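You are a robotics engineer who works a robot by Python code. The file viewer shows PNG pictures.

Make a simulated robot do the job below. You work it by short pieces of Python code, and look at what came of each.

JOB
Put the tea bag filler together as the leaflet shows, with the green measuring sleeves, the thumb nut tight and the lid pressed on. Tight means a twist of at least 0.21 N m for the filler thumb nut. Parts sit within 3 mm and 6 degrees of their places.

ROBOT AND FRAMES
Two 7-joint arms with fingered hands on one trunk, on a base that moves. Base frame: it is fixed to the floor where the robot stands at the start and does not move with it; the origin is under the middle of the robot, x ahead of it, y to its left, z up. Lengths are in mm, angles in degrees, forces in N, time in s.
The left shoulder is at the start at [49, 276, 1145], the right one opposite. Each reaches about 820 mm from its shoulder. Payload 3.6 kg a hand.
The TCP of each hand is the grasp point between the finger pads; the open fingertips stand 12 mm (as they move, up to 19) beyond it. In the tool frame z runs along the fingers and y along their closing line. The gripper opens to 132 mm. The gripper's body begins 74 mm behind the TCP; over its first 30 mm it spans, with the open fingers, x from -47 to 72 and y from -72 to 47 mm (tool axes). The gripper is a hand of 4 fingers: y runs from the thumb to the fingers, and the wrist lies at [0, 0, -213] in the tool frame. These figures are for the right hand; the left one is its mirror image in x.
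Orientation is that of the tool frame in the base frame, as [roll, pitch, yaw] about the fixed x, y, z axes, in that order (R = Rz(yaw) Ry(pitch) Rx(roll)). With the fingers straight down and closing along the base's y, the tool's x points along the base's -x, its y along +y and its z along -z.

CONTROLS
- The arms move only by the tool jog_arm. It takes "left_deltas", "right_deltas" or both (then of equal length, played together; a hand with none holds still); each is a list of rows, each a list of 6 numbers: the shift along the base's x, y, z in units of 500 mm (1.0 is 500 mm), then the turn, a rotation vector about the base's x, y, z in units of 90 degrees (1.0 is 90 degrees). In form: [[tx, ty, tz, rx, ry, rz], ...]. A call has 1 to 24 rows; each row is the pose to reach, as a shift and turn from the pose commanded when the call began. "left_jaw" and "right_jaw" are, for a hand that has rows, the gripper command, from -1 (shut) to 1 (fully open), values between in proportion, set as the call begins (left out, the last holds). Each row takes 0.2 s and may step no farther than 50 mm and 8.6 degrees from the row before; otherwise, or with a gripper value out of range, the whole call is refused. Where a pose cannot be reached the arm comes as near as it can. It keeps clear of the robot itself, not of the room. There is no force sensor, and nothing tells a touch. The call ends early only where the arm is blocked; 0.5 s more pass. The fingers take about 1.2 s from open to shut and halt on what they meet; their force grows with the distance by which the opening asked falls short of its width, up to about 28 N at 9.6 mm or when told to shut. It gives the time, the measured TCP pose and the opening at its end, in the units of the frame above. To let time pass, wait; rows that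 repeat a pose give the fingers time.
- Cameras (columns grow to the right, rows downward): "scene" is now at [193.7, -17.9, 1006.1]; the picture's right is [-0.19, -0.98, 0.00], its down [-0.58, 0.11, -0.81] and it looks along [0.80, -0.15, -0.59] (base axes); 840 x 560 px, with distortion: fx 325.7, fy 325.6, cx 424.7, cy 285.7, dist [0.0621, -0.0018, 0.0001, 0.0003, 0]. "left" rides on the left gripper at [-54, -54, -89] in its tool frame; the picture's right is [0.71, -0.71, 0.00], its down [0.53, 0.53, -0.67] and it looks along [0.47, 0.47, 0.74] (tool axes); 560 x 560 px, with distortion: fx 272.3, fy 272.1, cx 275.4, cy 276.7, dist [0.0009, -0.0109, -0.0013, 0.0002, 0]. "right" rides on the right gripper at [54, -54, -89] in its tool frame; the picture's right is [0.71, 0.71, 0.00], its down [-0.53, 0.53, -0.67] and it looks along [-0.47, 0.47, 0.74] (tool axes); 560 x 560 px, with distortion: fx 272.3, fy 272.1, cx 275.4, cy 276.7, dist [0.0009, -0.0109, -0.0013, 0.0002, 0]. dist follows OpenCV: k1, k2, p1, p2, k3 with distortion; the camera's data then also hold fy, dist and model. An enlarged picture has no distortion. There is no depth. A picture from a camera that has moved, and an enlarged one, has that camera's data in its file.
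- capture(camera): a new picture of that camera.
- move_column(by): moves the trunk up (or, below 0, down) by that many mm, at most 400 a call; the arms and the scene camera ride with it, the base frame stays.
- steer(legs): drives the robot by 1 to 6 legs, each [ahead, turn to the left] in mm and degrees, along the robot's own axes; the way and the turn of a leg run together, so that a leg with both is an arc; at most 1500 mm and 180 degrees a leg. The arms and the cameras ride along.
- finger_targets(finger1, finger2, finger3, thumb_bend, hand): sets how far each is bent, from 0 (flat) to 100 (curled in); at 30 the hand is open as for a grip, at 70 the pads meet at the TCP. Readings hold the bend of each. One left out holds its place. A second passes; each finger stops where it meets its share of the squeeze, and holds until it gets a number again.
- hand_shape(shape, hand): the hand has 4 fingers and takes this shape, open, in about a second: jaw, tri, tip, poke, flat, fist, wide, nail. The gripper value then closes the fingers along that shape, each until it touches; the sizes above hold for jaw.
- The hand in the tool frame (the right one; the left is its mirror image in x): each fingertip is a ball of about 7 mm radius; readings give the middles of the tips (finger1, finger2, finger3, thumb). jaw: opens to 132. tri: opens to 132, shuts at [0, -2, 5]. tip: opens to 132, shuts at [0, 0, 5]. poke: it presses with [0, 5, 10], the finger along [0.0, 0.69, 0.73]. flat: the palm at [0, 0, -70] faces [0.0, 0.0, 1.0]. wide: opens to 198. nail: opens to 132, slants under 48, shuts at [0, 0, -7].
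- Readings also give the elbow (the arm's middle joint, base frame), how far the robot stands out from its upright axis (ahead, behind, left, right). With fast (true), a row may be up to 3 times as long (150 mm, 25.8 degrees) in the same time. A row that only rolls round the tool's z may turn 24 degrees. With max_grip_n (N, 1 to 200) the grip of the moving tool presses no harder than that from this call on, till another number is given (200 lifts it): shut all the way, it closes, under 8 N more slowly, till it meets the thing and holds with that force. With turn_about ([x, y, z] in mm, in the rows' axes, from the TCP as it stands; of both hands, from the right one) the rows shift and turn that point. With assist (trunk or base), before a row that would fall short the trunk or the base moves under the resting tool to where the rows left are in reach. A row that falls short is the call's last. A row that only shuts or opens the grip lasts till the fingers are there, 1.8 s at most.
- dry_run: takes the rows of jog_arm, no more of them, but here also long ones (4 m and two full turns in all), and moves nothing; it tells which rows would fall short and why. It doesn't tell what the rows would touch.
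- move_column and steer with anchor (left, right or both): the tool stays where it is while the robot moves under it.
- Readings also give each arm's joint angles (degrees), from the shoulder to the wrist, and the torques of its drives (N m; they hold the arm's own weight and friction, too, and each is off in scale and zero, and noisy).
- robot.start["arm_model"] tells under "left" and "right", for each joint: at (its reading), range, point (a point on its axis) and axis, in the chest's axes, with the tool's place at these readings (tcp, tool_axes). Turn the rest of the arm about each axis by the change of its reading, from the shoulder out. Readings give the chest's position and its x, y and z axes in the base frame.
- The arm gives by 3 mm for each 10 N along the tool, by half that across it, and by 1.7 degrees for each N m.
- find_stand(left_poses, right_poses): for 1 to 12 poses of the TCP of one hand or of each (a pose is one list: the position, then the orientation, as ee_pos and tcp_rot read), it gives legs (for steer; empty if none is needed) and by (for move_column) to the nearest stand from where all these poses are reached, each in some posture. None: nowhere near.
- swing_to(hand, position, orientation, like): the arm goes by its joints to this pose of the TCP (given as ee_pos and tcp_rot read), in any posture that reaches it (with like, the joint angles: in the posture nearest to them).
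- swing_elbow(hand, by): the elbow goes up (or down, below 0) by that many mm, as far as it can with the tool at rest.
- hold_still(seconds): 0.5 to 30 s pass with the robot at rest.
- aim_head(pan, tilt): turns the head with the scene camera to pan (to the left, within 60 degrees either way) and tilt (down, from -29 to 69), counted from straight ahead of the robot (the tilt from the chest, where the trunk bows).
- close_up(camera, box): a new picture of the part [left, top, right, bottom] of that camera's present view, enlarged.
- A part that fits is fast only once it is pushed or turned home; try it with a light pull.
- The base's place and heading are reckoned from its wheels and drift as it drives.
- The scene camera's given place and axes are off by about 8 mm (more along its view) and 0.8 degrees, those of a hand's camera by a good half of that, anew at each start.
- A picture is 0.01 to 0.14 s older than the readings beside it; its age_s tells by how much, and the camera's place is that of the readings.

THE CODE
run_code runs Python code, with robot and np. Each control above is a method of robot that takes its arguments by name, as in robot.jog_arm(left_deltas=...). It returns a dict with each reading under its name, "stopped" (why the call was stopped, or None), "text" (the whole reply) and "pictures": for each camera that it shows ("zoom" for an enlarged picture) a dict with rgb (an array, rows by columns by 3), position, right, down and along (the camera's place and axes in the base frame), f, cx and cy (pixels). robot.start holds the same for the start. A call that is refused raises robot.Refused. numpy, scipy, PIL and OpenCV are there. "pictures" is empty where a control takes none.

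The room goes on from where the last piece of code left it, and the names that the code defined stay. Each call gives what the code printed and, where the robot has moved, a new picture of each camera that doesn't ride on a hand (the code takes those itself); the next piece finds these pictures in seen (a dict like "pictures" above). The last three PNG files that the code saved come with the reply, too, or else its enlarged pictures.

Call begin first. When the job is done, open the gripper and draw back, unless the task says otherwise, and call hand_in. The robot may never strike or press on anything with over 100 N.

Request:
begin()

```text
The code runs in /workdir/runs/start0.
t: 0.0
left_ee_pos: [514.4, 163.1, 1108.1]
left_tcp_rot: [179.6, 0.1, -179.9]
left_width: 131.8
left_shape: jaw
left_bend: [30.0, 30.0, 30.0, 30.0]
left_fingertips: [[-73.0, 0.4, 5.2], [-0.3, 73.0, 4.7], [73.5, -0.2, 5.2], [-0.3, -73.2, 5.1]]
left_joint angles: [100.2, 47.4, -61.7, 83.2, -77.6, 107.8, -29.5]
left_joint torques: [14.43, 5.05, 5.4, 0.15, 0.13, 0.07, -0.09]
left_elbow: [328.5, 385.6, 1234.7]
right_ee_pos: [505.2, -288.2, 1180.5]
right_tcp_rot: [-179.5, -0.1, 179.8]
right_width: 131.8
right_shape: jaw
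right_bend: [30.0, 30.0, 30.0, 30.0]
right_fingertips: [[71.5, 0.0, 4.5], [0.2, 71.6, 5.3], [-72.0, 0.2, 5.1], [-0.4, -72.6, 5.1]]
right_joint angles: [104.7, 63.2, -62.2, 80.2, -72.9, 115.6, 135.7]
right_joint torques: [17.71, 1.68, 3.95, -1.64, -0.11, -0.02, 0.02]
right_elbow: [276.2, -448.2, 1269.9]
trunk travel left (down, up): [-400.0, 276.0]
robot x, y, heading: [1.8, -2.1, -0.0]
stands out: [595.0, 255.0, 456.0, 520.0]
chest position: [32.2, 0.9, 1124.2]
chest axes: [[0.9982, 0.0, -0.0601], [0.0, 1.0, 0.0], [0.0601, 0.0, 0.9982]]
head pan, tilt: [-10.7, 34.6]
at 0 s; pictures: scene
```

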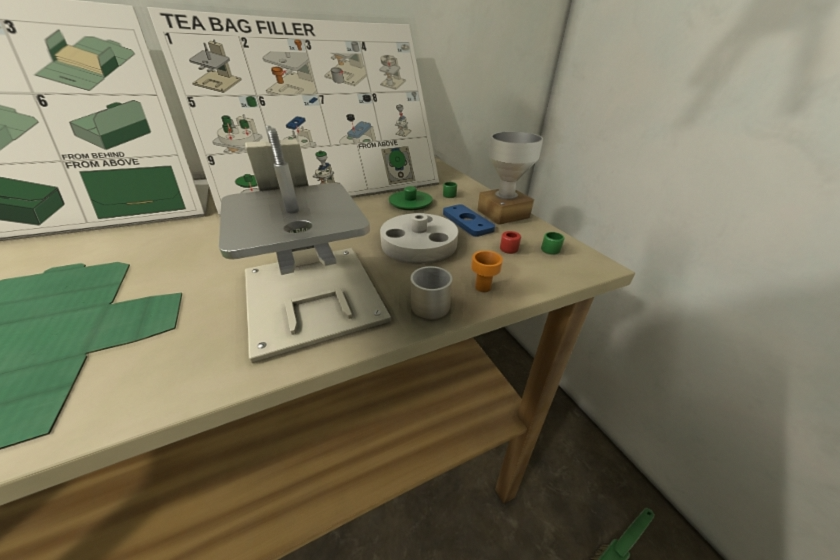

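```python
from PIL import Image
import json
print(robot.start.keys())
def save(p,name):
    Image.fromarray(p['rgb']).save(name)
r=robot.close_up(camera='scene',box=[140,0,450,210])
print(r['text'])
p=r['pictures']['zoom']; print({k:v for k,v in p.items() if k!='rgb'}, p['rgb'].shape)
save(p,'a.png')
r=robot.close_up(camera='scene',box=[360,110,600,330])
save(r['pictures']['zoom'],'b.png')
r=robot.close_up(camera='scene',box=[190,110,420,370])
save(r['pictures']['zoom'],'c.png')
```

```text
dict_keys(['stopped', 'text', 't', 'left_ee_pos', 'left_tcp_rot', 'left_width', 'left_shape', 'left_bend', 'left_fingertips', 'left_joint angles', 'left_joint torques', 'left_elbow', 'right_ee_pos', 'right_tcp_rot', 'right_width', 'right_shape', 'right_bend', 'right_fingertips', 'right_joint angles', 'right_joint torques', 'right_elbow', 'trunk travel left (down, up)', 'robot x, y, heading', 'stands out', 'chest position', 'chest axes', 'head pan, tilt', 'pictures', 'arm_model'])
2.80 times; it has an f, cx and cy of its own
{'position': array([ 193.7,  -17.9, 1006.1]), 'right': array([-0.1852, -0.9827,  0.0041]), 'down': array([-0.5766,  0.1053, -0.8102]), 'along': array([ 0.7958, -0.1525, -0.5861]), 'f': 912.0, 'cx': 766.2, 'cy': 767.1, 'age_s': 0.014} (564, 840, 3)
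at 0 s; pictures: a.png, b.png, c.png
```

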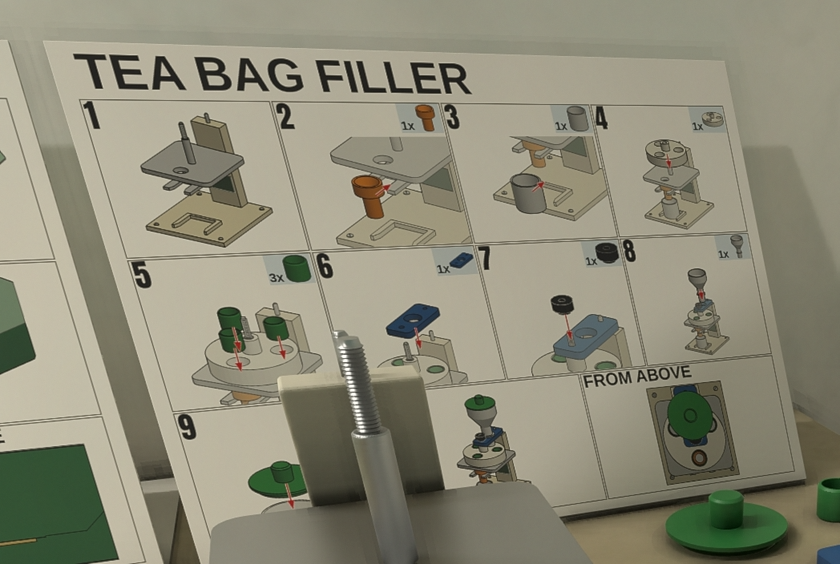

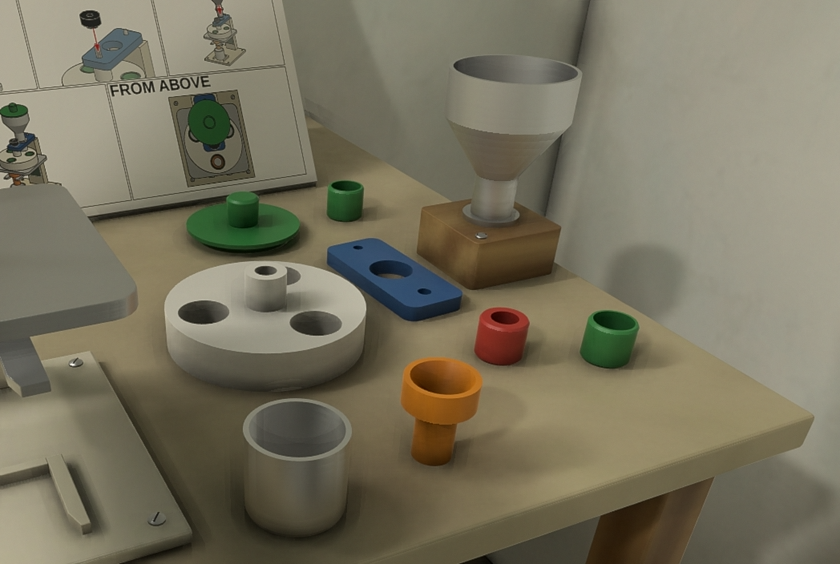

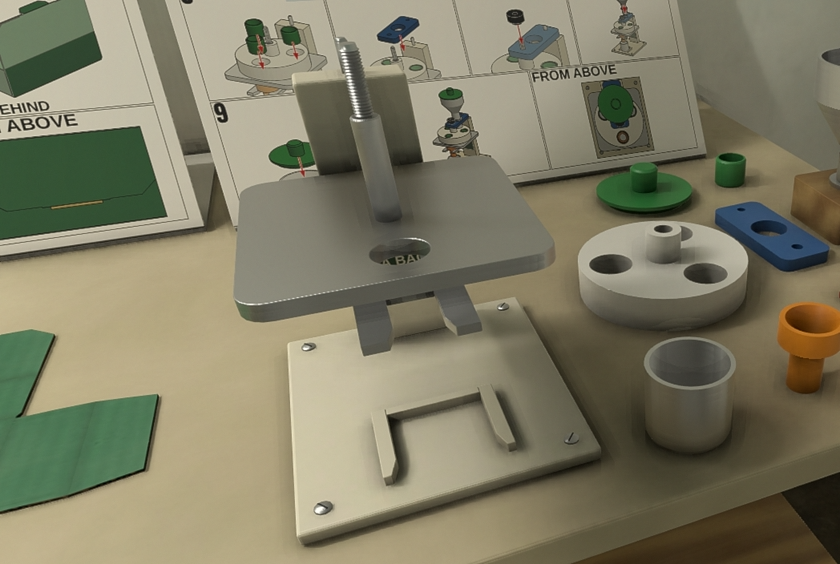

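```python
for n,b in zip('abc',[[160,25,300,100],[290,30,430,100],[180,85,320,155]]):
    r=robot.close_up(camera='scene',box=b)
    save(r['pictures']['zoom'],n+'.png')
print(json.dumps(robot.start['arm_model'],default=lambda o:o.tolist()))
```

```text
{"left": {"at": [100.22, 47.35, -61.73, 83.16, -77.6, 107.82, -29.49], "range": [[-66.0, 170.0], [-23.0, 147.0], [-147.0, 147.0], [2.0, 144.0], [-164.0, 164.0], [-115.0, 115.0], [-172.0, 172.0]], "point": [[-4.8, 214.5, -0.7], [14.4, 275.6, 22.4], [93.5, 316.2, 51.8], [287.9, 385.3, 129.1], [351.9, 324.4, 168.3], [438.7, 161.8, 234.6], [443.3, 162.2, 179.8]], "axis": [[0.0065, -0.9553, -0.2955], [-0.1982, -0.2909, 0.936], [-0.8442, -0.4346, -0.3138], [0.4105, -0.1475, -0.8998], [-0.4429, 0.8303, -0.3382], [0.8666, 0.4932, 0.0759], [-0.0833, -0.007, 0.9965]], "slides": [false, false, false, false, false, false, false], "tcp": [456.4, 163.3, 22.4], "tool_axes": [[-0.9965, -0.0011, -0.0833], [-0.0016, 1.0, 0.0069], [0.0833, 0.007, -0.9965]]}, "right": {"at": [104.68, 63.22, -62.25, 80.16, -72.94, 115.57, 135.66], "range": [[-66.0, 170.0], [-23.0, 147.0], [-147.0, 147.0], [2.0, 144.0], [-164.0, 164.0], [-115.0, 115.0], [-172.0, 172.0]], "point": [[-4.8, -214.6, -0.7], [14.1, -275.2, 23.8], [76.1, -334.7, 60.8], [235.2, -451.2, 159.3], [306.7, -413.5, 212.4], [423.2, -286.7, 305.5], [427.7, -287.2, 250.7]], "axis": [[-0.0065, -0.9554, 0.2954], [0.2738, -0.2858, -0.9183], [0.663, -0.6356, 0.3955], [-0.5667, -0.081, 0.8199], [0.5953, 0.6478, 0.4754], [-0.7108, 0.7004, -0.0643], [0.081, -0.0093, -0.9967]], "slides": [false, false, false, false, false, false, false], "tcp": [440.5, -288.7, 93.3], "tool_axes": [[-0.9967, 0.0021, -0.0811], [0.0029, 1.0, -0.0091], [0.081, -0.0093, -0.9967]]}}
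at 0 s; pictures: a.png, b.png, c.png
```

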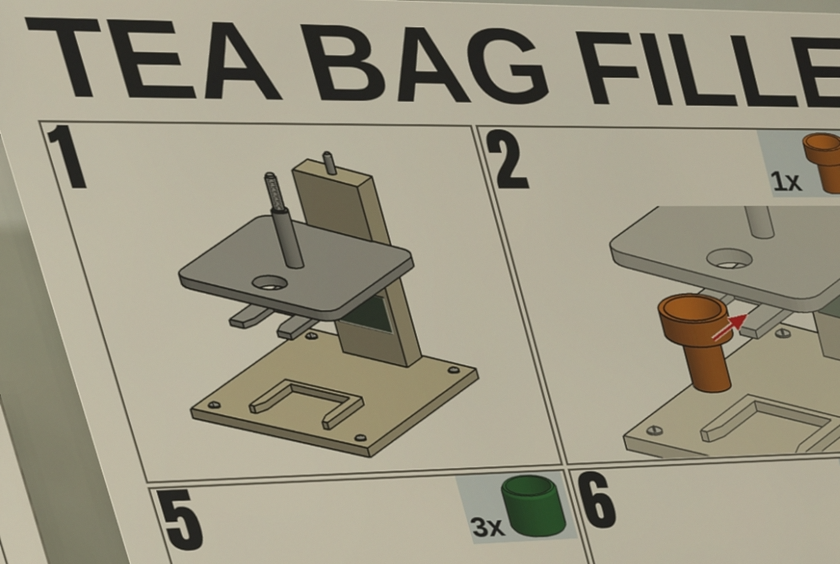

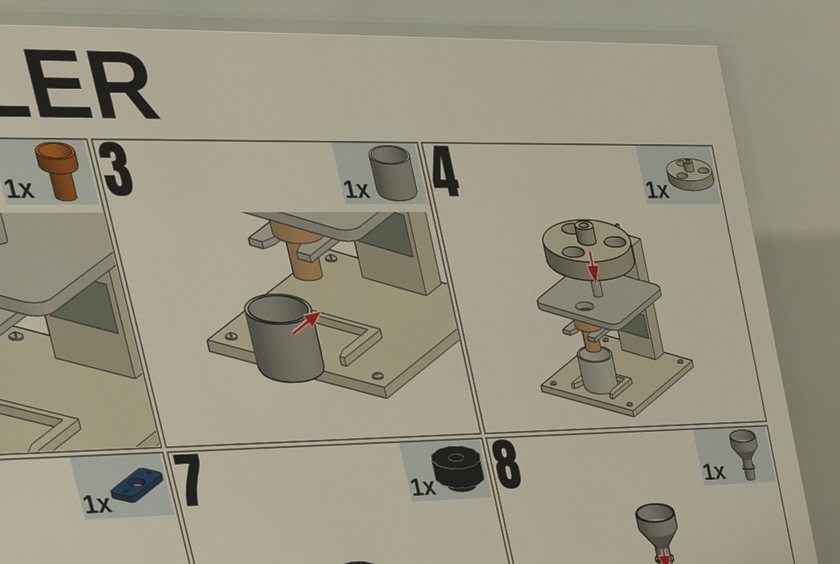

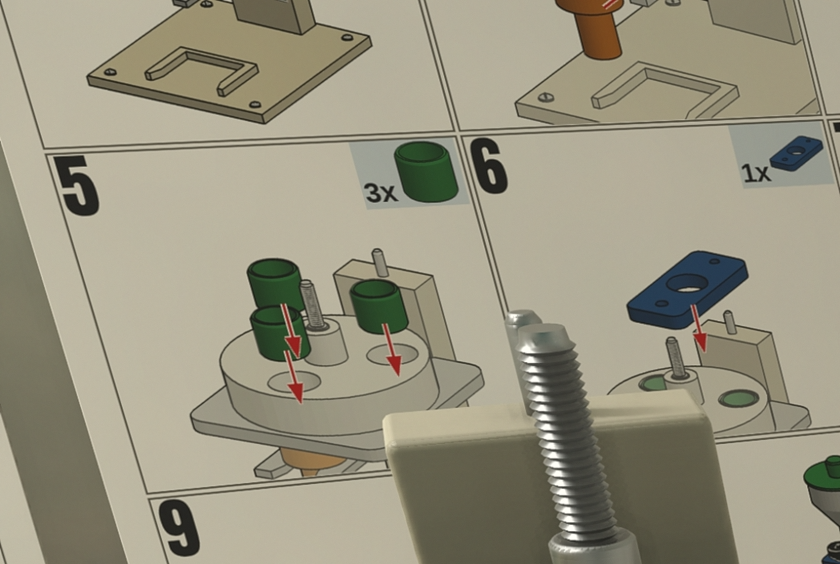

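```python
r=robot.close_up(camera='scene',box=[300,85,440,195]);save(r['pictures']['zoom'],'a.png')
r=robot.capture(camera='left');save(r['pictures']['left'],'b.png');print({k:v for k,v in r['pictures']['left'].items() if k!='rgb'})
r=robot.capture(camera='right');save(r['pictures']['right'],'c.png');print({k:v for k,v in r['pictures']['right'].items() if k!='rgb'})
```

```text
{'position': array([ 568.3,  109.1, 1196.6]), 'right': array([-0.7054, -0.7088, -0.0087]), 'down': array([-0.5294,  0.5186,  0.6713]), 'along': array([-0.4713,  0.4782, -0.7412]), 'f': 272.3, 'cx': 275.4, 'cy': 276.7, 'fy': 272.1, 'dist': array([ 0.0009, -0.0109, -0.0013,  0.0002,  0.    ]), 'model': 'radial', 'age_s': 0.036}
{'position': array([ 450.5, -341.3, 1269.8]), 'right': array([-0.706 ,  0.7082, -0.0065]), 'down': array([0.5274, 0.5319, 0.6626]), 'along': array([ 0.4727,  0.4643, -0.7489]), 'f': 272.3, 'cx': 275.4, 'cy': 276.7, 'fy': 272.1, 'dist': array([ 0.0009, -0.0109, -0.0013,  0.0002,  0.    ]), 'model': 'radial', 'age_s': 0.032}
at 0 s; pictures: a.png, b.png, c.png
```

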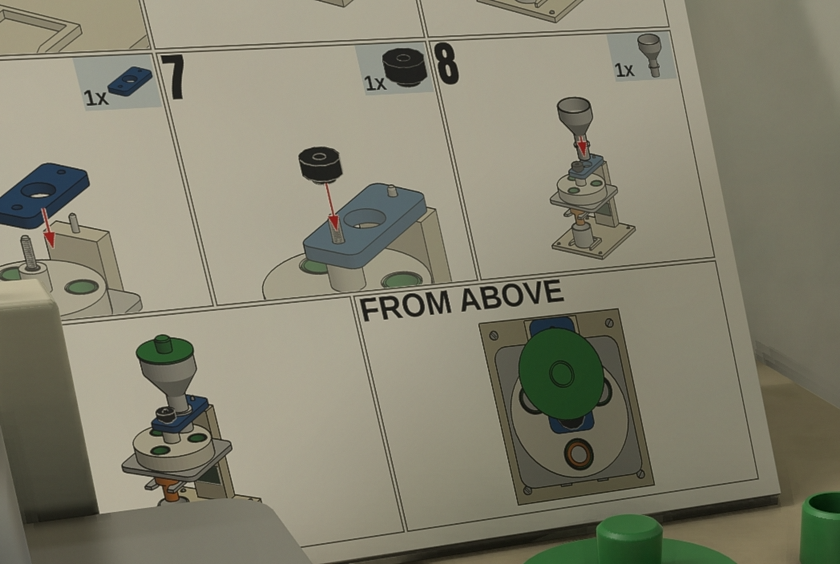

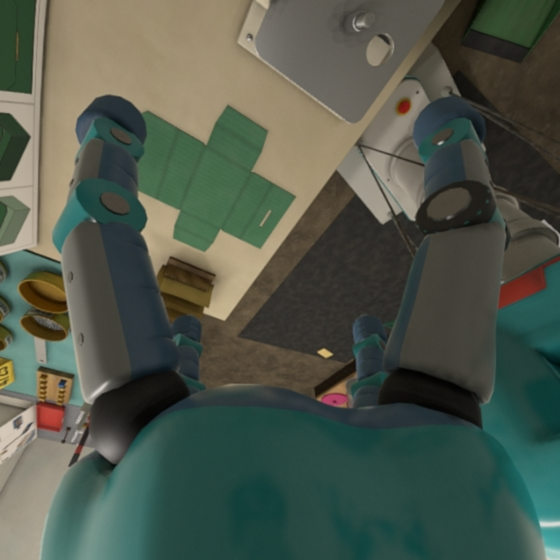

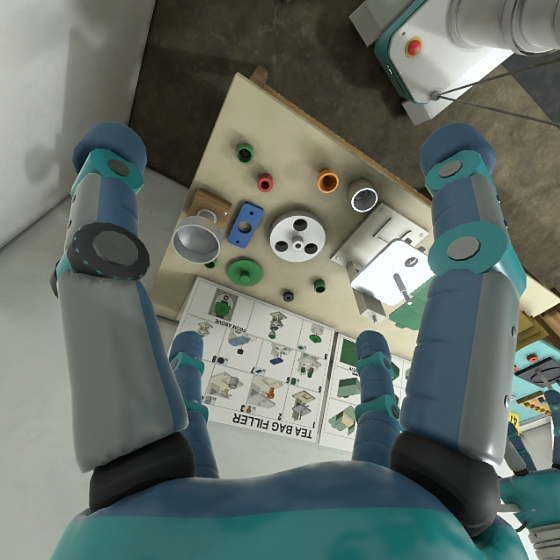

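```python
r=robot.close_up(camera='right',box=[160,120,440,400]);pr0=r['pictures']['zoom'];save(pr0,'a.png');print({k:v for k,v in pr0.items() if k!='rgb'},pr0['rgb'].shape)
r=robot.close_up(camera='right',box=[170,270,340,440]);p=r['pictures']['zoom'];Image.fromarray(p['rgb'][::-1,::-1]).save('b.png')
r=robot.close_up(camera='right',box=[230,230,340,340]);p=r['pictures']['zoom'];save(p,'c.png')
```

```text
{'position': array([ 450.5, -341.3, 1269.8]), 'right': array([-0.706 ,  0.7082, -0.0065]), 'down': array([0.5274, 0.5319, 0.6626]), 'along': array([ 0.4727,  0.4643, -0.7489]), 'f': 542.5, 'cx': 230.7, 'cy': 312.7, 'age_s': 0.032} (560, 560, 3)
at 0 s; pictures: a.png, b.png, c.png
```

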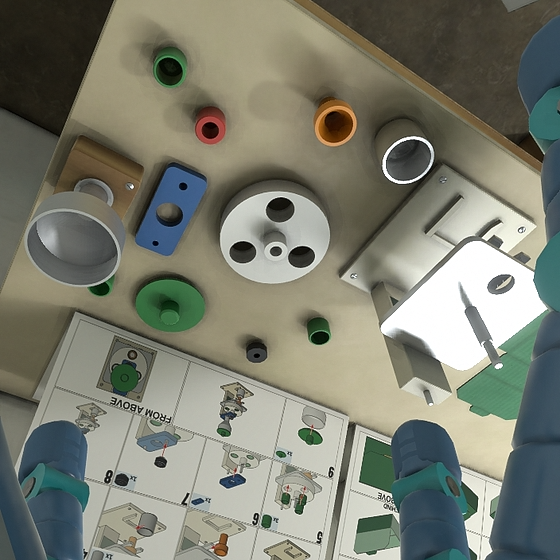

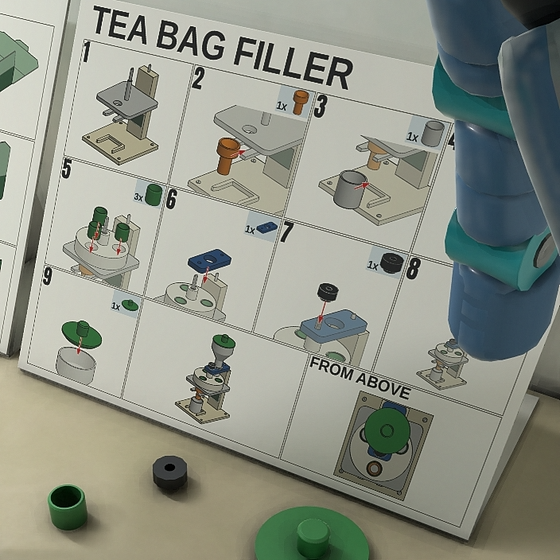

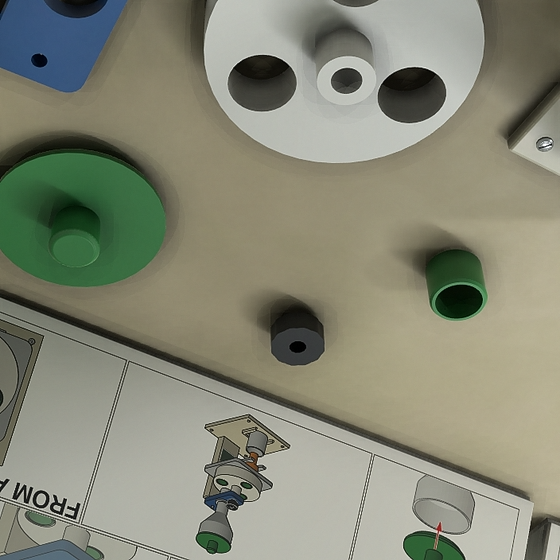

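```python
r=robot.close_up(camera='scene',box=[360,135,440,190]);save(r['pictures']['zoom'],'a.png')
r=robot.close_up(camera='scene',box=[270,85,410,150]);save(r['pictures']['zoom'],'b.png')
r=robot.close_up(camera='right',box=[195,280,300,345]);p=r['pictures']['zoom'];Image.fromarray(p['rgb'][::-1,::-1]).resize((p['rgb'].shape[1]*2,p['rgb'].shape[0]*2),Image.LANCZOS).save('c.png')
```

```text
at 0 s; pictures: a.png, b.png, c.png
```

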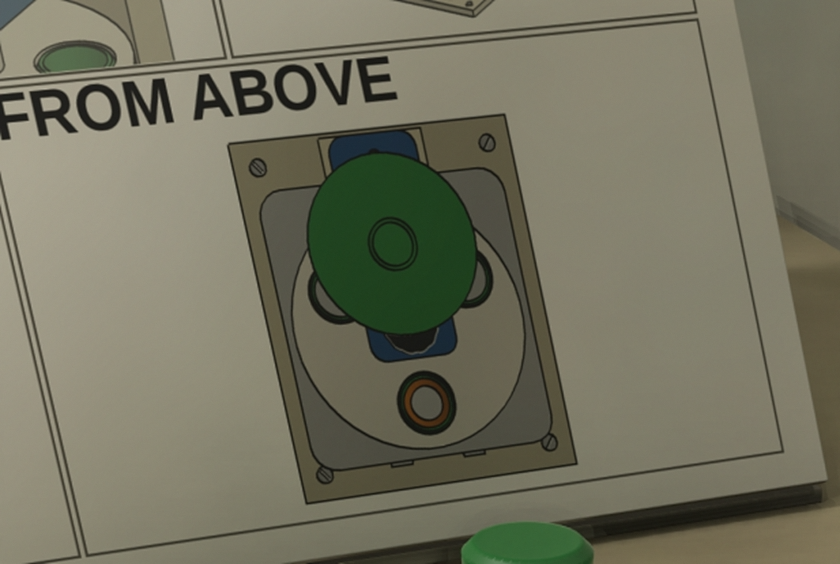

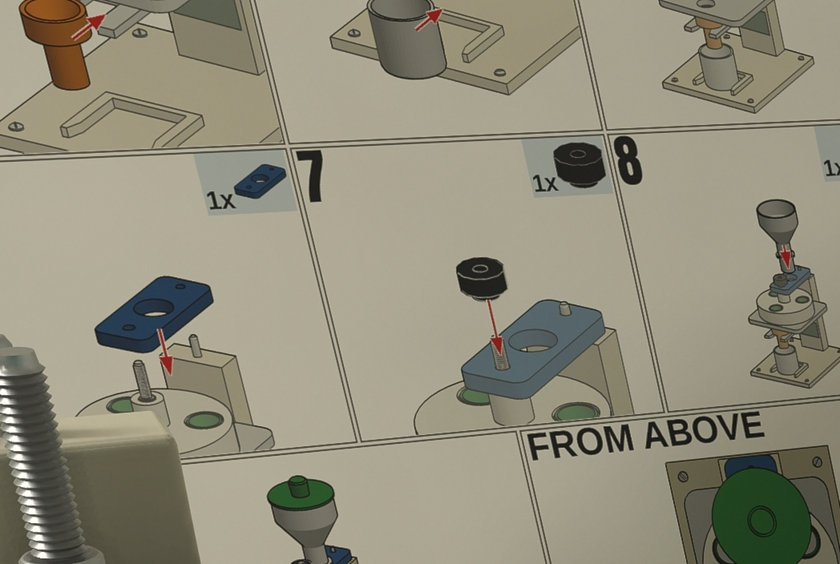

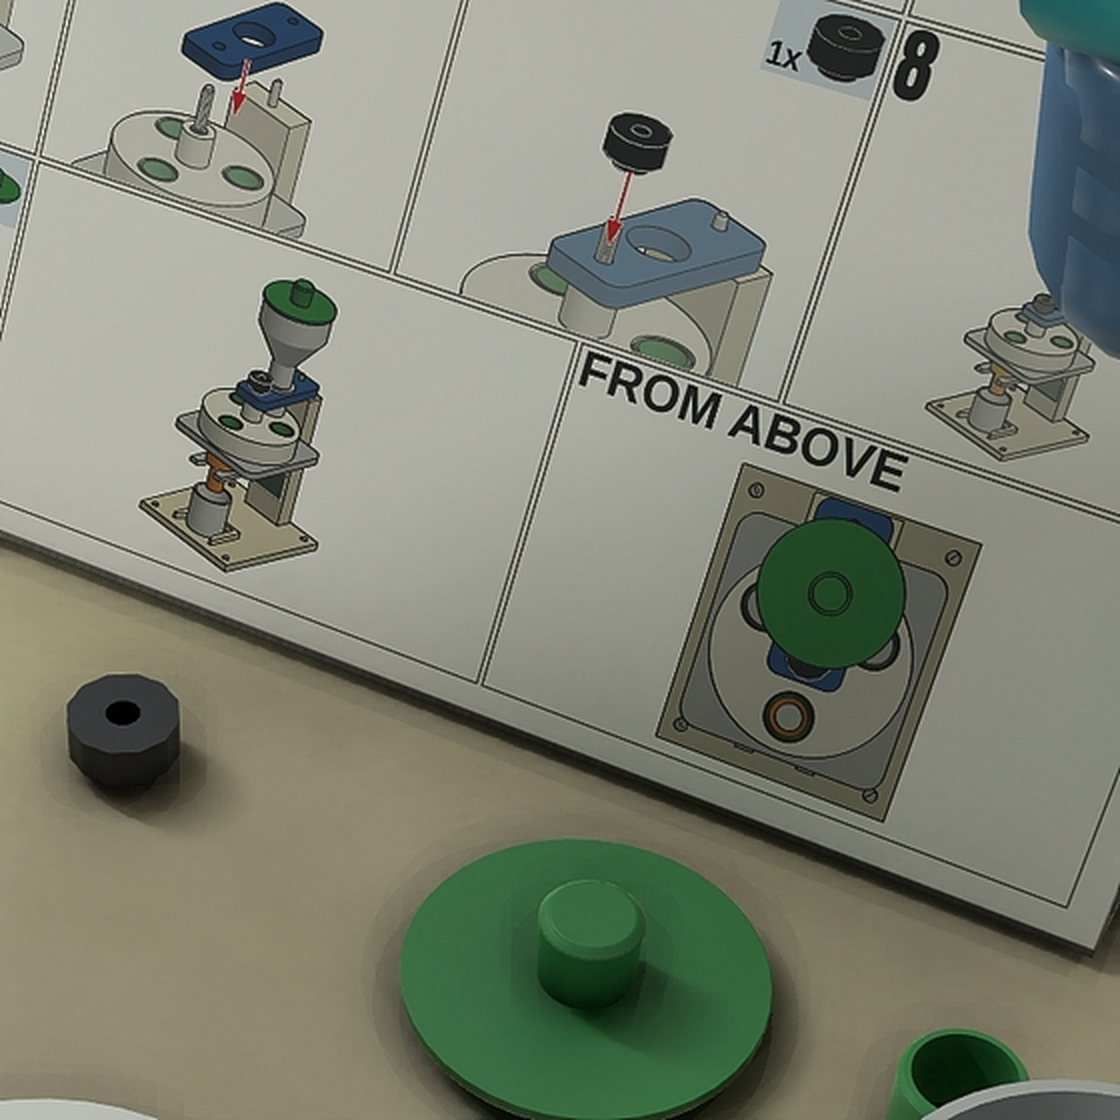

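```python
import time, cv2
from scipy.spatial.transform import Rotation as Rot
from scipy.optimize import least_squares
np.set_printoptions(precision=2,suppress=True,linewidth=150)
def camR(p):
    M=np.array([p['right'],p['down'],p['along']]).T
    u,s,vt=np.linalg.svd(M); return u@vt
def Kd(p):
    K=np.array([[p['f'],0,p['cx']],[0,p.get('fy',p['f']),p['cy']],[0,0,1.]])
    d=np.array(p.get('dist',np.zeros(5)),float)
    return K,d
def ray(p,uv):
    K,d=Kd(p)
    x=cv2.undistortPoints(np.array([[uv]],float),K,d)[0,0]
    v=camR(p)@np.array([x[0],x[1],1.]); return np.array(p['position'],float),v/np.linalg.norm(v)
def proj(p,X):
    X=np.atleast_2d(np.array(X,float)); K,d=Kd(p)
    c=(X-p['position'])@camR(p)
    uv,_=cv2.projectPoints(c,np.zeros(3),np.zeros(3),K,d); return uv[:,0,:]
def onz(p,uv,z):
    o,v=ray(p,uv); return o+v*(z-o[2])/v[2]
def tri(*obs):
    A=np.zeros((3,3));b=np.zeros(3);rs=[ray(p,uv) for p,uv in obs]
    for o,v in rs:
        M=np.eye(3)-np.outer(v,v);A+=M;b+=M@o
    X=np.linalg.solve(A,b)
    return X,np.array([np.linalg.norm(np.cross(X-o,v)) for o,v in rs])
ps0=robot.start['pictures']['scene']
for n,a,b in [('rotor hub top',(421.5,217),(276,249)),('cup top',(431.5,278),(408,159)),('spout top',(486.5,258),(335,125)),('green1 top',(553.5,236),(169,70)),('red',(511,235),(209,128)),('hopper top',(516,137),(75,245)),('lid knob',(410.5,188.5),(169,317)),('spindle top',(271.5,130),(499,365)),('deck hole',(298,227),(501,284)),('screw FL',(262,345),(522,230)),('screw FR',(377,313),(443,179)),('screw BR',(346,255),(353,276)),('bridge hole',(469,219),(168,214))]:
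    print(n,*tri((ps0,a),(pr0,b)))
```

```text
rotor hub top [641.72 -92.36 809.04] [7.51 7.51]
cup top [492.7  -76.88 801.7 ] [7.33 7.33]
spout top [ 519.16 -150.15  804.22] [7.63 7.63]
green1 top [ 591.61 -279.75  784.69] [8.31 8.31]
red [ 605.1  -220.64  785.21] [7.48 7.48]
hopper top [ 721.07 -258.79  893.94] [6.68 6.68]
lid knob [ 800.81 -100.65  795.7 ] [6.67 6.67]
spindle top [531.34  57.76 947.47] [3.99 3.99]
deck hole [496.14  50.04 872.04] [5.25 5.25]
screw FL [456.64 102.71 765.23] [5.74 5.74]
screw FR [483.83 -12.98 766.91] [6.7 6.7]
screw BR [622.65  22.47 766.68] [6.97 6.97]
bridge hole [ 706.24 -186.13  770.92] [10.05 10.05]
at 0 s; pictures: none, as the robot has not moved
```

```python
def Rm(rpy): return Rot.from_euler('xyz',rpy,degrees=True).as_matrix()
def rpy(R): return Rot.from_matrix(R).as_euler('xyz',degrees=True)
def Rz(a): return Rot.from_euler('z',a,degrees=True).as_matrix()
def Ry(a): return Rot.from_euler('y',a,degrees=True).as_matrix()
def Rx(a): return Rot.from_euler('x',a,degrees=True).as_matrix()
RD=Rm([180,0,180])
S={'last':robot.start}
CMD={h:[np.array(robot.start[h+'_ee_pos'],float),Rm(robot.start[h+'_tcp_rot'])] for h in('left','right')}
def upd(r):
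    if 'right_ee_pos' in r: S['last']=r
    if r.get('stopped'): print('STOPPED:',r['stopped'])
    return r
def meas(h): r=S['last']; return np.array(r[h+'_ee_pos'],float),Rm(r[h+'_tcp_rot'])
def resync(h): CMD[h]=list(meas(h))
def st(h):
    r=S['last'];p,R=meas(h)
    e=Rot.from_matrix(R@CMD[h][1].T).as_rotvec(degrees=True)
    print(f"t={r['t']} {h} pos",p,'rot',np.array(r[h+'_tcp_rot']),'err',p-CMD[h][0],e,'w',r[h+'_width'],'\n   q',np.array(r[h+'_joint angles']),'tau',np.array(r[h+'_joint torques']),'bend',r[h+'_bend'])
def mkrows(h,p,R,step=40,ang=7.5):
    p0,R0=CMD[h]; d=np.array(p,float)-p0; rv=Rot.from_matrix(R@R0.T).as_rotvec(degrees=True)
    n=max(1,int(np.ceil(max(np.linalg.norm(d)/step,np.linalg.norm(rv)/ang)-1e-6)))
    return d,rv,n
def move(h,p=None,R=None,step=30,ang=7.0,jaw=None,hold=0,show=True,**kw):
    p=CMD[h][0].copy() if p is None else np.array(p,float)
    R=CMD[h][1].copy() if R is None else R
    while True:
        d,rv,n=mkrows(h,p,R,step,ang)
        k=min(n,24-hold)
        rows=[list(np.r_[d*(i/n)/500,rv*(i/n)/90]) for i in range(1,k+1)]
        if k==n: rows+= [rows[-1]]*hold
        a={h+'_deltas':[[float(x) for x in r_] for r_ in rows]}
        if jaw is not None: a[h+'_jaw']=float(jaw)
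        r=upd(robot.jog_arm(**a,**kw))
        CMD[h]=[CMD[h][0]+d*k/n,Rot.from_rotvec(rv*k/n,degrees=True).as_matrix()@CMD[h][1]]
        if r.get('stopped'):
            print(r['text']); resync(h); break
        if k==n: break
    if show: st(h)
    return r
def dry(h,p,R):
    p0,R0=CMD[h]; d=np.array(p,float)-p0; rv=Rot.from_matrix(R@R0.T).as_rotvec(degrees=True)
    r=robot.dry_run(**{h+'_deltas':[[float(x) for x in np.r_[d/500,rv/90]]]}); return r['text']
def cap(c,box=None):
    r=robot.capture(camera=c) if box is None else robot.close_up(camera=c,box=[int(round(b)) for b in box])
    p=dict(r['pictures'][c if box is None else 'zoom']); p['cam']=c
    L=S['last']
    if c!='scene':
        p['tcp']=meas(c); p['cmd']=(CMD[c][0].copy(),CMD[c][1].copy())
    return p
r=robot.capture(camera='right'); print(r.keys()); print(r['text'])
for b in [0,15,30,45,55,65]:
    r=upd(robot.finger_targets(finger1=b,finger2=b,finger3=b,thumb_bend=b,hand='right'))
    print(b,r['right_bend'],r['right_fingertips'],r['right_width'])
print(r['text'])
```

```text
dict_keys(['stopped', 'text', 'taken', 'pictures'])
taken
0 [0.0, 0.0, 0.0, 0.0] [[97.6, -0.5, -10.0], [0.1, 97.1, -10.1], [-97.3, -0.5, -10.5], [0.2, -97.1, -12.4]] 122.4
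15 [12.0, 12.0, 12.0, 5.0] [[90.4, -0.5, -5.2], [-0.2, 91.4, -5.0], [-91.8, 0.1, -4.8], [0.3, -88.4, -4.3]] 111.2
30 [30.0, 30.0, 30.0, 27.0] [[72.9, 0.5, 4.5], [-0.1, 73.5, 4.8], [-73.4, 0.4, 4.9], [0.3, -71.5, 4.7]] 87.7
45 [42.0, 43.0, 43.0, 39.0] [[51.2, 0.1, 5.7], [0.4, 52.2, 5.5], [-51.7, -0.1, 6.2], [-0.3, -52.0, 6.3]] 58.3
55 [55.0, 55.0, 55.0, 54.0] [[31.5, 0.6, 4.7], [-0.5, 31.9, 5.3], [-31.9, -0.4, 4.9], [0.6, -31.9, 5.0]] 29.7
65 [65.0, 64.0, 64.0, 65.0] [[16.0, 0.3, 5.5], [-0.9, 15.6, 4.8], [-15.4, 0.0, 4.1], [-0.1, -14.7, 4.9]] 6.9
t: 6.7
left_ee_pos: [514.0, 163.3, 1107.6]
left_tcp_rot: [179.5, 0.0, -179.9]
left_width: 131.8
left_shape: jaw
left_bend: [30.0, 30.0, 30.0, 30.0]
left_fingertips: [[-73.0, 0.4, 5.2], [-0.3, 73.0, 4.7], [73.5, -0.2, 5.2], [-0.3, -73.2, 5.1]]
left_joint angles: [100.2, 47.4, -61.7, 83.3, -77.7, 107.9, -29.4]
left_joint torques: [14.81, 4.55, 5.51, -0.4, 0.04, 0.06, -0.06]
left_elbow: [328.5, 385.6, 1234.7]
right_ee_pos: [501.3, -288.7, 1180.8]
right_tcp_rot: [-179.3, 0.0, 179.7]
right_width: 6.9
right_shape: fingers
right_bend: [65.0, 64.0, 64.0, 65.0]
right_fingertips: [[16.0, 0.3, 5.5], [-0.9, 15.6, 4.8], [-15.4, 0.0, 4.1], [-0.1, -14.7, 4.9]]
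right_joint angles: [104.7, 63.4, -62.1, 80.7, -72.8, 115.8, 136.1]
right_joint torques: [17.52, 1.8, 3.91, -1.85, -0.1, 0.0, 0.08]
right_elbow: [278.2, -453.7, 1268.1]
trunk travel left (down, up): [-400.0, 276.0]
robot x, y, heading: [1.8, -2.1, -0.0]
stands out: [595.0, 256.0, 456.0, 521.0]
chest position: [32.2, 0.9, 1124.2]
chest axes: [[0.9982, 0.0, -0.0601], [0.0, 1.0, 0.0], [0.0601, 0.0, 0.9982]]
head pan, tilt: [-10.7, 34.6]
at 7 s; pictures: scene
```

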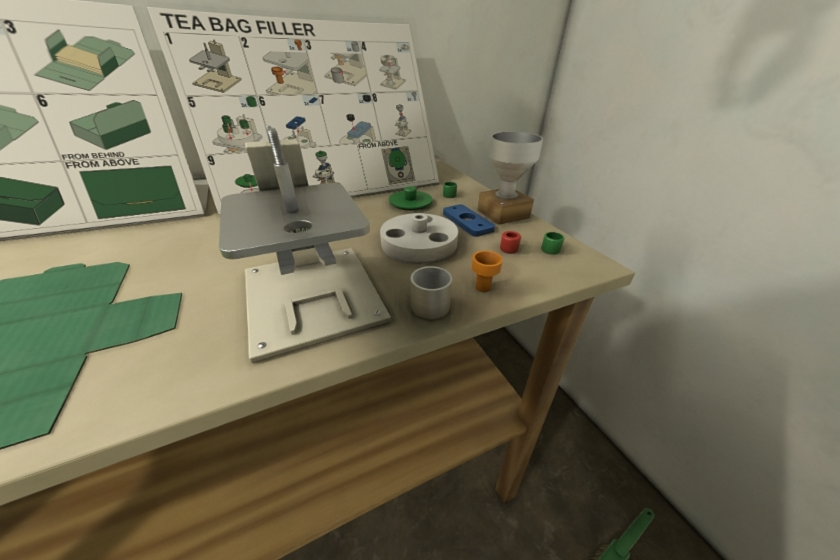

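```python
r=upd(robot.hand_shape(shape='jaw',hand='right'));print(r['right_ee_pos'],r['right_fingertips'])
for b in [80,90,100]:
    r=upd(robot.finger_targets(finger1=b,finger2=30,finger3=b,thumb_bend=30,hand='right'))
    print(b,r['right_bend'],r['right_fingertips'],r['right_width'],r['right_ee_pos'])
save(cap('right'),'a.png')
r=upd(robot.hand_shape(shape='jaw',hand='right'))
for s in ['tri','tip','nail','poke','flat','fist','wide','jaw']:
    r=upd(robot.hand_shape(shape=s,hand='right'));print(s,r['right_bend'],r['right_fingertips'],r['right_width'],r['right_ee_pos'])
    if s=='tri': save(cap('right'),'b.png')
    if s=='poke': save(cap('right'),'c.png')
```

```text
[501.3, -288.7, 1180.8] [[63.2, 0.3, 5.3], [-0.1, 64.4, 6.0], [-63.8, 0.0, 6.6], [-0.9, -64.9, 5.8]]
80 [65.0, 30.0, 65.0, 31.0] [[15.4, -0.2, 4.6], [0.1, 72.7, 5.0], [-15.1, -0.2, 4.9], [0.0, -73.1, 5.3]] 59.7 [501.3, -288.7, 1180.8]
90 [73.0, 30.0, 73.0, 32.0] [[4.1, 0.3, 0.6], [0.1, 72.7, 5.0], [-4.3, 0.2, -0.2], [-0.5, -75.2, 3.6]] 59.8 [501.3, -288.7, 1180.8]
100 [73.0, 30.0, 73.0, 32.0] [[4.4, 0.1, -0.5], [0.1, 72.7, 5.0], [-4.1, -0.6, -1.0], [-0.5, -75.2, 3.6]] 59.8 [501.3, -288.7, 1180.8]
tri [30.0, 30.0, 30.0, 30.0] [[71.7, -0.4, 6.2], [0.1, 72.7, 5.0], [-72.9, -0.5, 5.2], [0.7, -73.2, 5.1]] 131.9 [501.3, -288.7, 1180.8]
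tip [8.0, 30.0, 9.0, 24.0] [[93.9, 0.1, -7.4], [0.1, 72.7, 5.0], [-93.4, 0.3, -6.3], [0.7, -73.2, 5.1]] 130.7 [501.3, -288.7, 1180.8]
nail [4.0, 30.0, 5.0, 30.0] [[97.0, 1.0, -10.1], [0.1, 72.7, 5.0], [-95.8, 0.6, -8.6], [0.7, -73.2, 5.1]] 130.7 [501.3, -288.7, 1180.8]
poke [77.0, 77.0, 77.0, 92.0] [[17.6, -0.3, -26.2], [-0.5, 18.4, -25.2], [-17.4, -0.1, -24.4], [0.2, 1.8, 4.8]] 0.0 [501.3, -288.7, 1180.8]
flat [60.0, 56.0, 59.0, 75.0] [[17.8, -0.6, 12.0], [-0.1, 23.4, 13.0], [-18.6, -0.6, 12.0], [-0.1, 20.5, -4.0]] 126.2 [501.3, -288.8, 1180.8]
fist [75.0, 72.0, 75.0, 85.0] [[2.7, 0.0, -4.1], [0.5, 7.5, 0.4], [-3.1, -0.7, -4.3], [-0.1, 7.1, -13.6]] 0.2 [501.3, -288.7, 1180.8]
wide [13.0, 11.0, 15.0, 9.0] [[89.1, -0.1, -3.1], [0.7, 91.1, -4.8], [-87.4, 0.2, -1.6], [0.2, -98.0, -10.5]] 191.6 [501.3, -288.8, 1180.7]
jaw [28.0, 29.0, 28.0, 14.0] [[72.5, 0.1, 6.3], [-0.1, 74.7, 5.0], [-72.5, -0.8, 6.1], [-1.0, -74.4, 4.2]] 131.9 [501.3, -288.7, 1180.8]
at 20 s; pictures: scene, a.png, b.png, c.png
```

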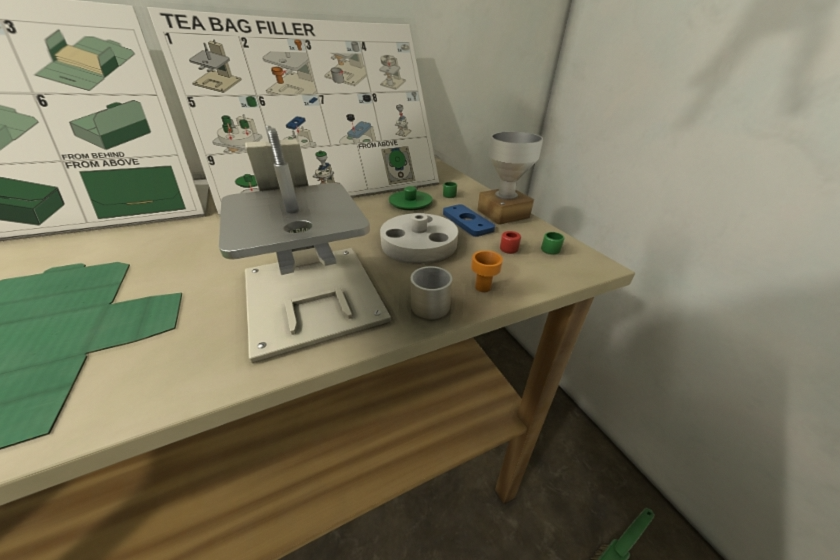

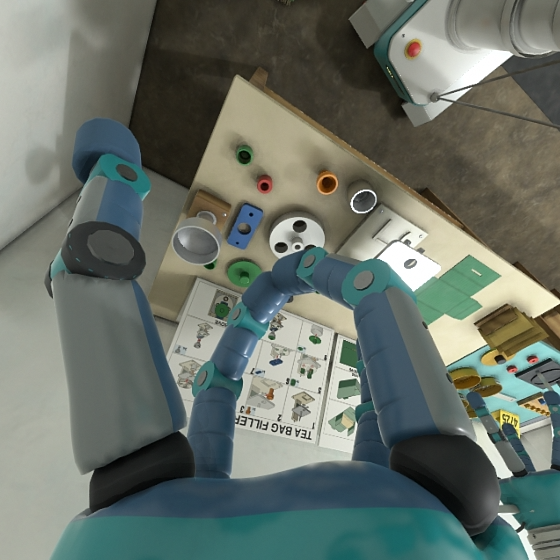

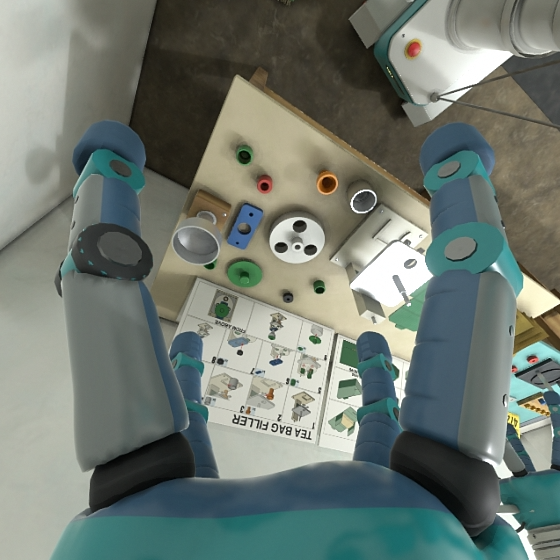

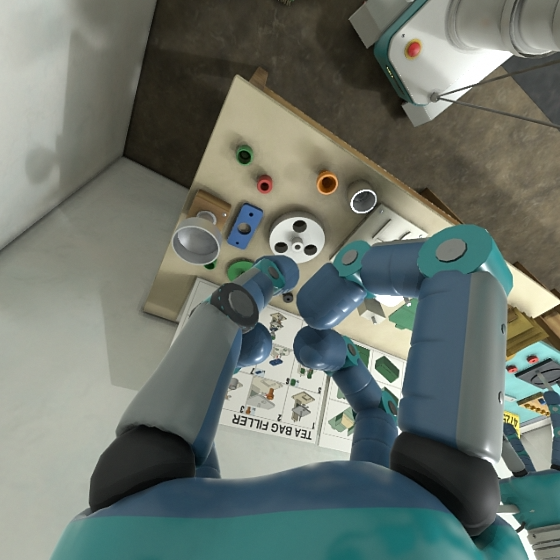

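```python
resync('right'); resync('left')
sift=cv2.SIFT_create(nfeatures=2500,contrastThreshold=0.02)
def feats(c,boxes):
    N=[];D=[];ims=[]
    for b in boxes:
        p=cap(c,b); ims.append(p)
        g=cv2.cvtColor(p['rgb'],cv2.COLOR_RGB2GRAY)
        k,d=sift.detectAndCompute(g,None)
        if d is None: continue
        uv=np.array([x.pt for x in k])-0.25
        N.append((uv-[p['cx'],p['cy']])/p['f']);D.append(d)
    v={'cam':c,'N':np.vstack(N),'D':np.vstack(D),'ims':ims,'pos':np.array(p['position'],float),'R':camR(p)}
    if c!='scene': v['tcp']=p['tcp'];v['cmd']=p['cmd']; v['q']=np.array(S['last'][c+'_joint angles'])
    return v
HB=[[x,y,x+160,y+160] for y in(0,150,300) for x in (50,200,350)]
views=[]
t0=time.time()
views.append(feats('right',HB)); print(time.time()-t0,len(views[-1]['N']))
move('right',[560,-200,1100],RD,jaw=1)
views.append(feats('right',HB)); save(cap('right'),'a.png')
print(dry('right',[560,-120,1060],Rz(-45)@RD))
print(dry('right',[560,-120,1060],Rz(45)@RD))
print(dry('right',[560,-120,1060],Rz(90)@RD))
print(dry('right',[560,-120,1060],Rz(-90)@RD))
```

```text
15.175187110900879 2007
t=22.0 right pos [ 559.7 -202.7 1099.9] rot [-180.    -0.2 -179.6] err [-0.3 -2.7 -0.1] [-0.   0.2  0.4] w 131.9 
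   q [106.8  49.9 -78.2  72.2 -71.6  99.6 135.8] tau [20.61  2.84  4.21 -2.3  -0.08  0.03 -0.01] bend [29.0, 30.0, 28.0, 30.0]
every row is in reach
right fingertips at the last pose, as now bent (base frame): [[510.0, -69.0, 1052.0], [612.0, -69.0, 1054.0], [612.0, -171.0, 1052.0], [510.0, -172.0, 1053.0]]
every row is in reach
right fingertips at the last pose, as now bent (base frame): [[510.0, -171.0, 1052.0], [510.0, -69.0, 1054.0], [612.0, -69.0, 1052.0], [613.0, -171.0, 1053.0]]
every row is in reach
right fingertips at the last pose, as now bent (base frame): [[561.0, -192.0, 1052.0], [489.0, -120.0, 1054.0], [561.0, -48.0, 1052.0], [634.0, -120.0, 1053.0]]
right hand would fall short: row 1 (row 1: joint 3, 7 at its end (1 is at the shoulder); short by 28.0 mm and 29.0 degrees; another posture of the arm reaches the last pose; with assist the robot looks for a place from which the rows are in reach)
right fingertips at the last pose, as now bent (base frame): [[561.0, -48.0, 1052.0], [633.0, -120.0, 1054.0], [561.0, -192.0, 1052.0], [488.0, -120.0, 1053.0]]
at 22 s; pictures: scene, a.png
```

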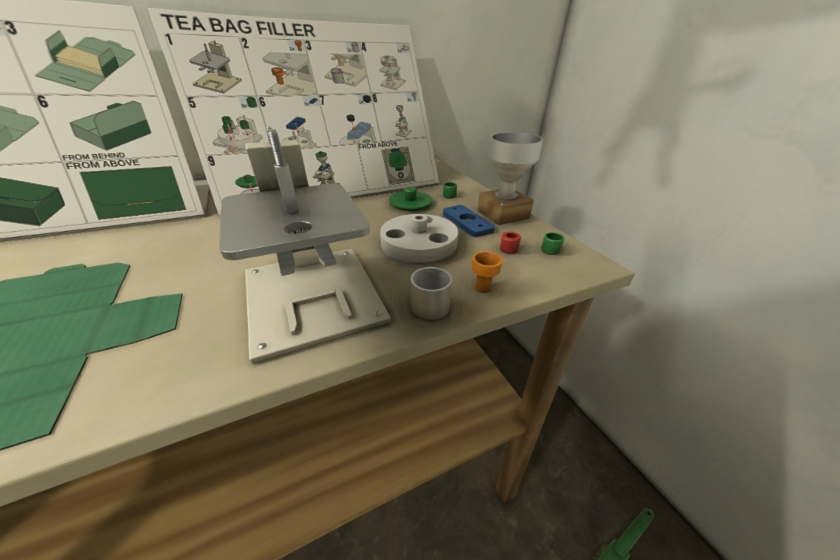

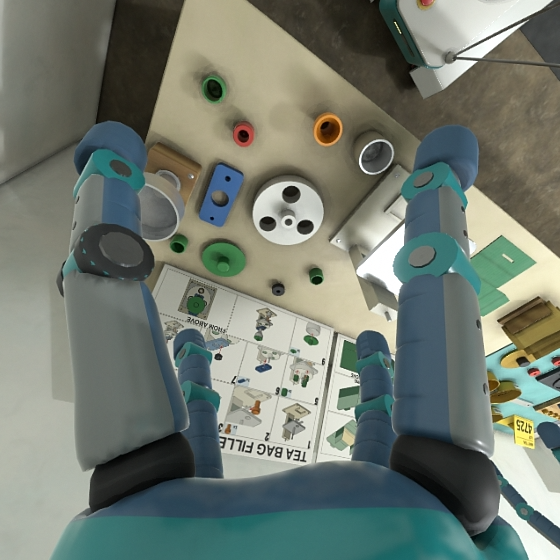

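```python
move('left',[480,300,1110],RD)
for p,R in [([620,-250,1060],Rz(-30)@RD),([600,-100,1060],Rz(-45)@RD),([560,-130,1060],Rz(0)@RD),([600,-170,1060],Rz(45)@RD),([620,-120,1070],Rz(100)@RD)]:
    move('right',p,R)
    views.append(feats('right',HB))
    save(cap('right'),f'v{len(views)}.png')
```

```text
t=24.2 left pos [ 478.8  299.3 1109.2] rot [ 179.9    0.  -180. ] err [-1.2 -0.7 -0.8] [0.1 0.  0. ] w 131.8 
   q [ 97.5  71.7 -65.4  96.7 -71.4 104.8 -40.2] tau [12.94  3.01  5.31 -0.32 -0.01  0.18 -0.05] bend [30.0, 30.0, 30.0, 30.0]
t=25.6 right pos [ 621.5 -250.8 1061.2] rot [-179.9   -0.3  150.2] err [ 1.5 -0.8  1.2] [0.06 0.31 0.2 ] w 131.9 
   q [103.3  44.5 -82.7  52.3 -74.5  97.  149.3] tau [21.64  3.4   3.23 -1.55 -0.08 -0.03  0.07] bend [29.0, 30.0, 28.0, 30.0]
t=28.0 right pos [ 599.8 -101.2 1057.5] rot [-179.2   -0.6  136.3] err [-0.2 -1.2 -2.5] [-0.15  0.99  1.3 ] w 131.9 
   q [111.3  27.9 -90.9  47.8 -64.6  93.3 174.8] tau [22.03  4.2   2.88 -2.45 -0.11  0.03  1.19] bend [29.0, 30.0, 29.0, 30.0]
t=30.0 right pos [ 559.2 -132.  1058.3] rot [ 179.9    0.1 -179.9] err [-0.8 -2.  -1.7] [ 0.1 -0.1  0.1] w 131.9 
   q [106.   40.7 -79.5  71.1 -72.7  94.7 142.7] tau [21.01  2.91  4.   -2.29 -0.09  0.02  0.08] bend [29.0, 30.0, 29.0, 30.0]
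t=32.7 right pos [ 601.6 -169.7 1058.7] rot [ 179.4   -0.2 -134.9] err [ 1.6  0.3 -1.3] [0.28 0.57 0.1 ] w 131.9 
   q [103.7  38.9 -77.6  57.8 -76.2  98.   86.2] tau [22.2   3.08  3.43 -2.04 -0.16 -0.04  0.01] bend [29.0, 30.0, 29.0, 30.0]
t=34.9 right pos [ 617.8 -122.  1068.4] rot [179.    0.1 -83.2] err [-2.2 -2.  -1.6] [-0.05  1.   -3.2 ] w 131.9 
   q [106.7  26.  -76.4  38.7 -78.4 101.4  29.2] tau [22.29  4.18  2.42 -1.26 -0.1  -0.05  0.05] bend [29.0, 30.0, 29.0, 30.0]
at 35 s; pictures: scene, v5.png, v6.png, v7.png
```

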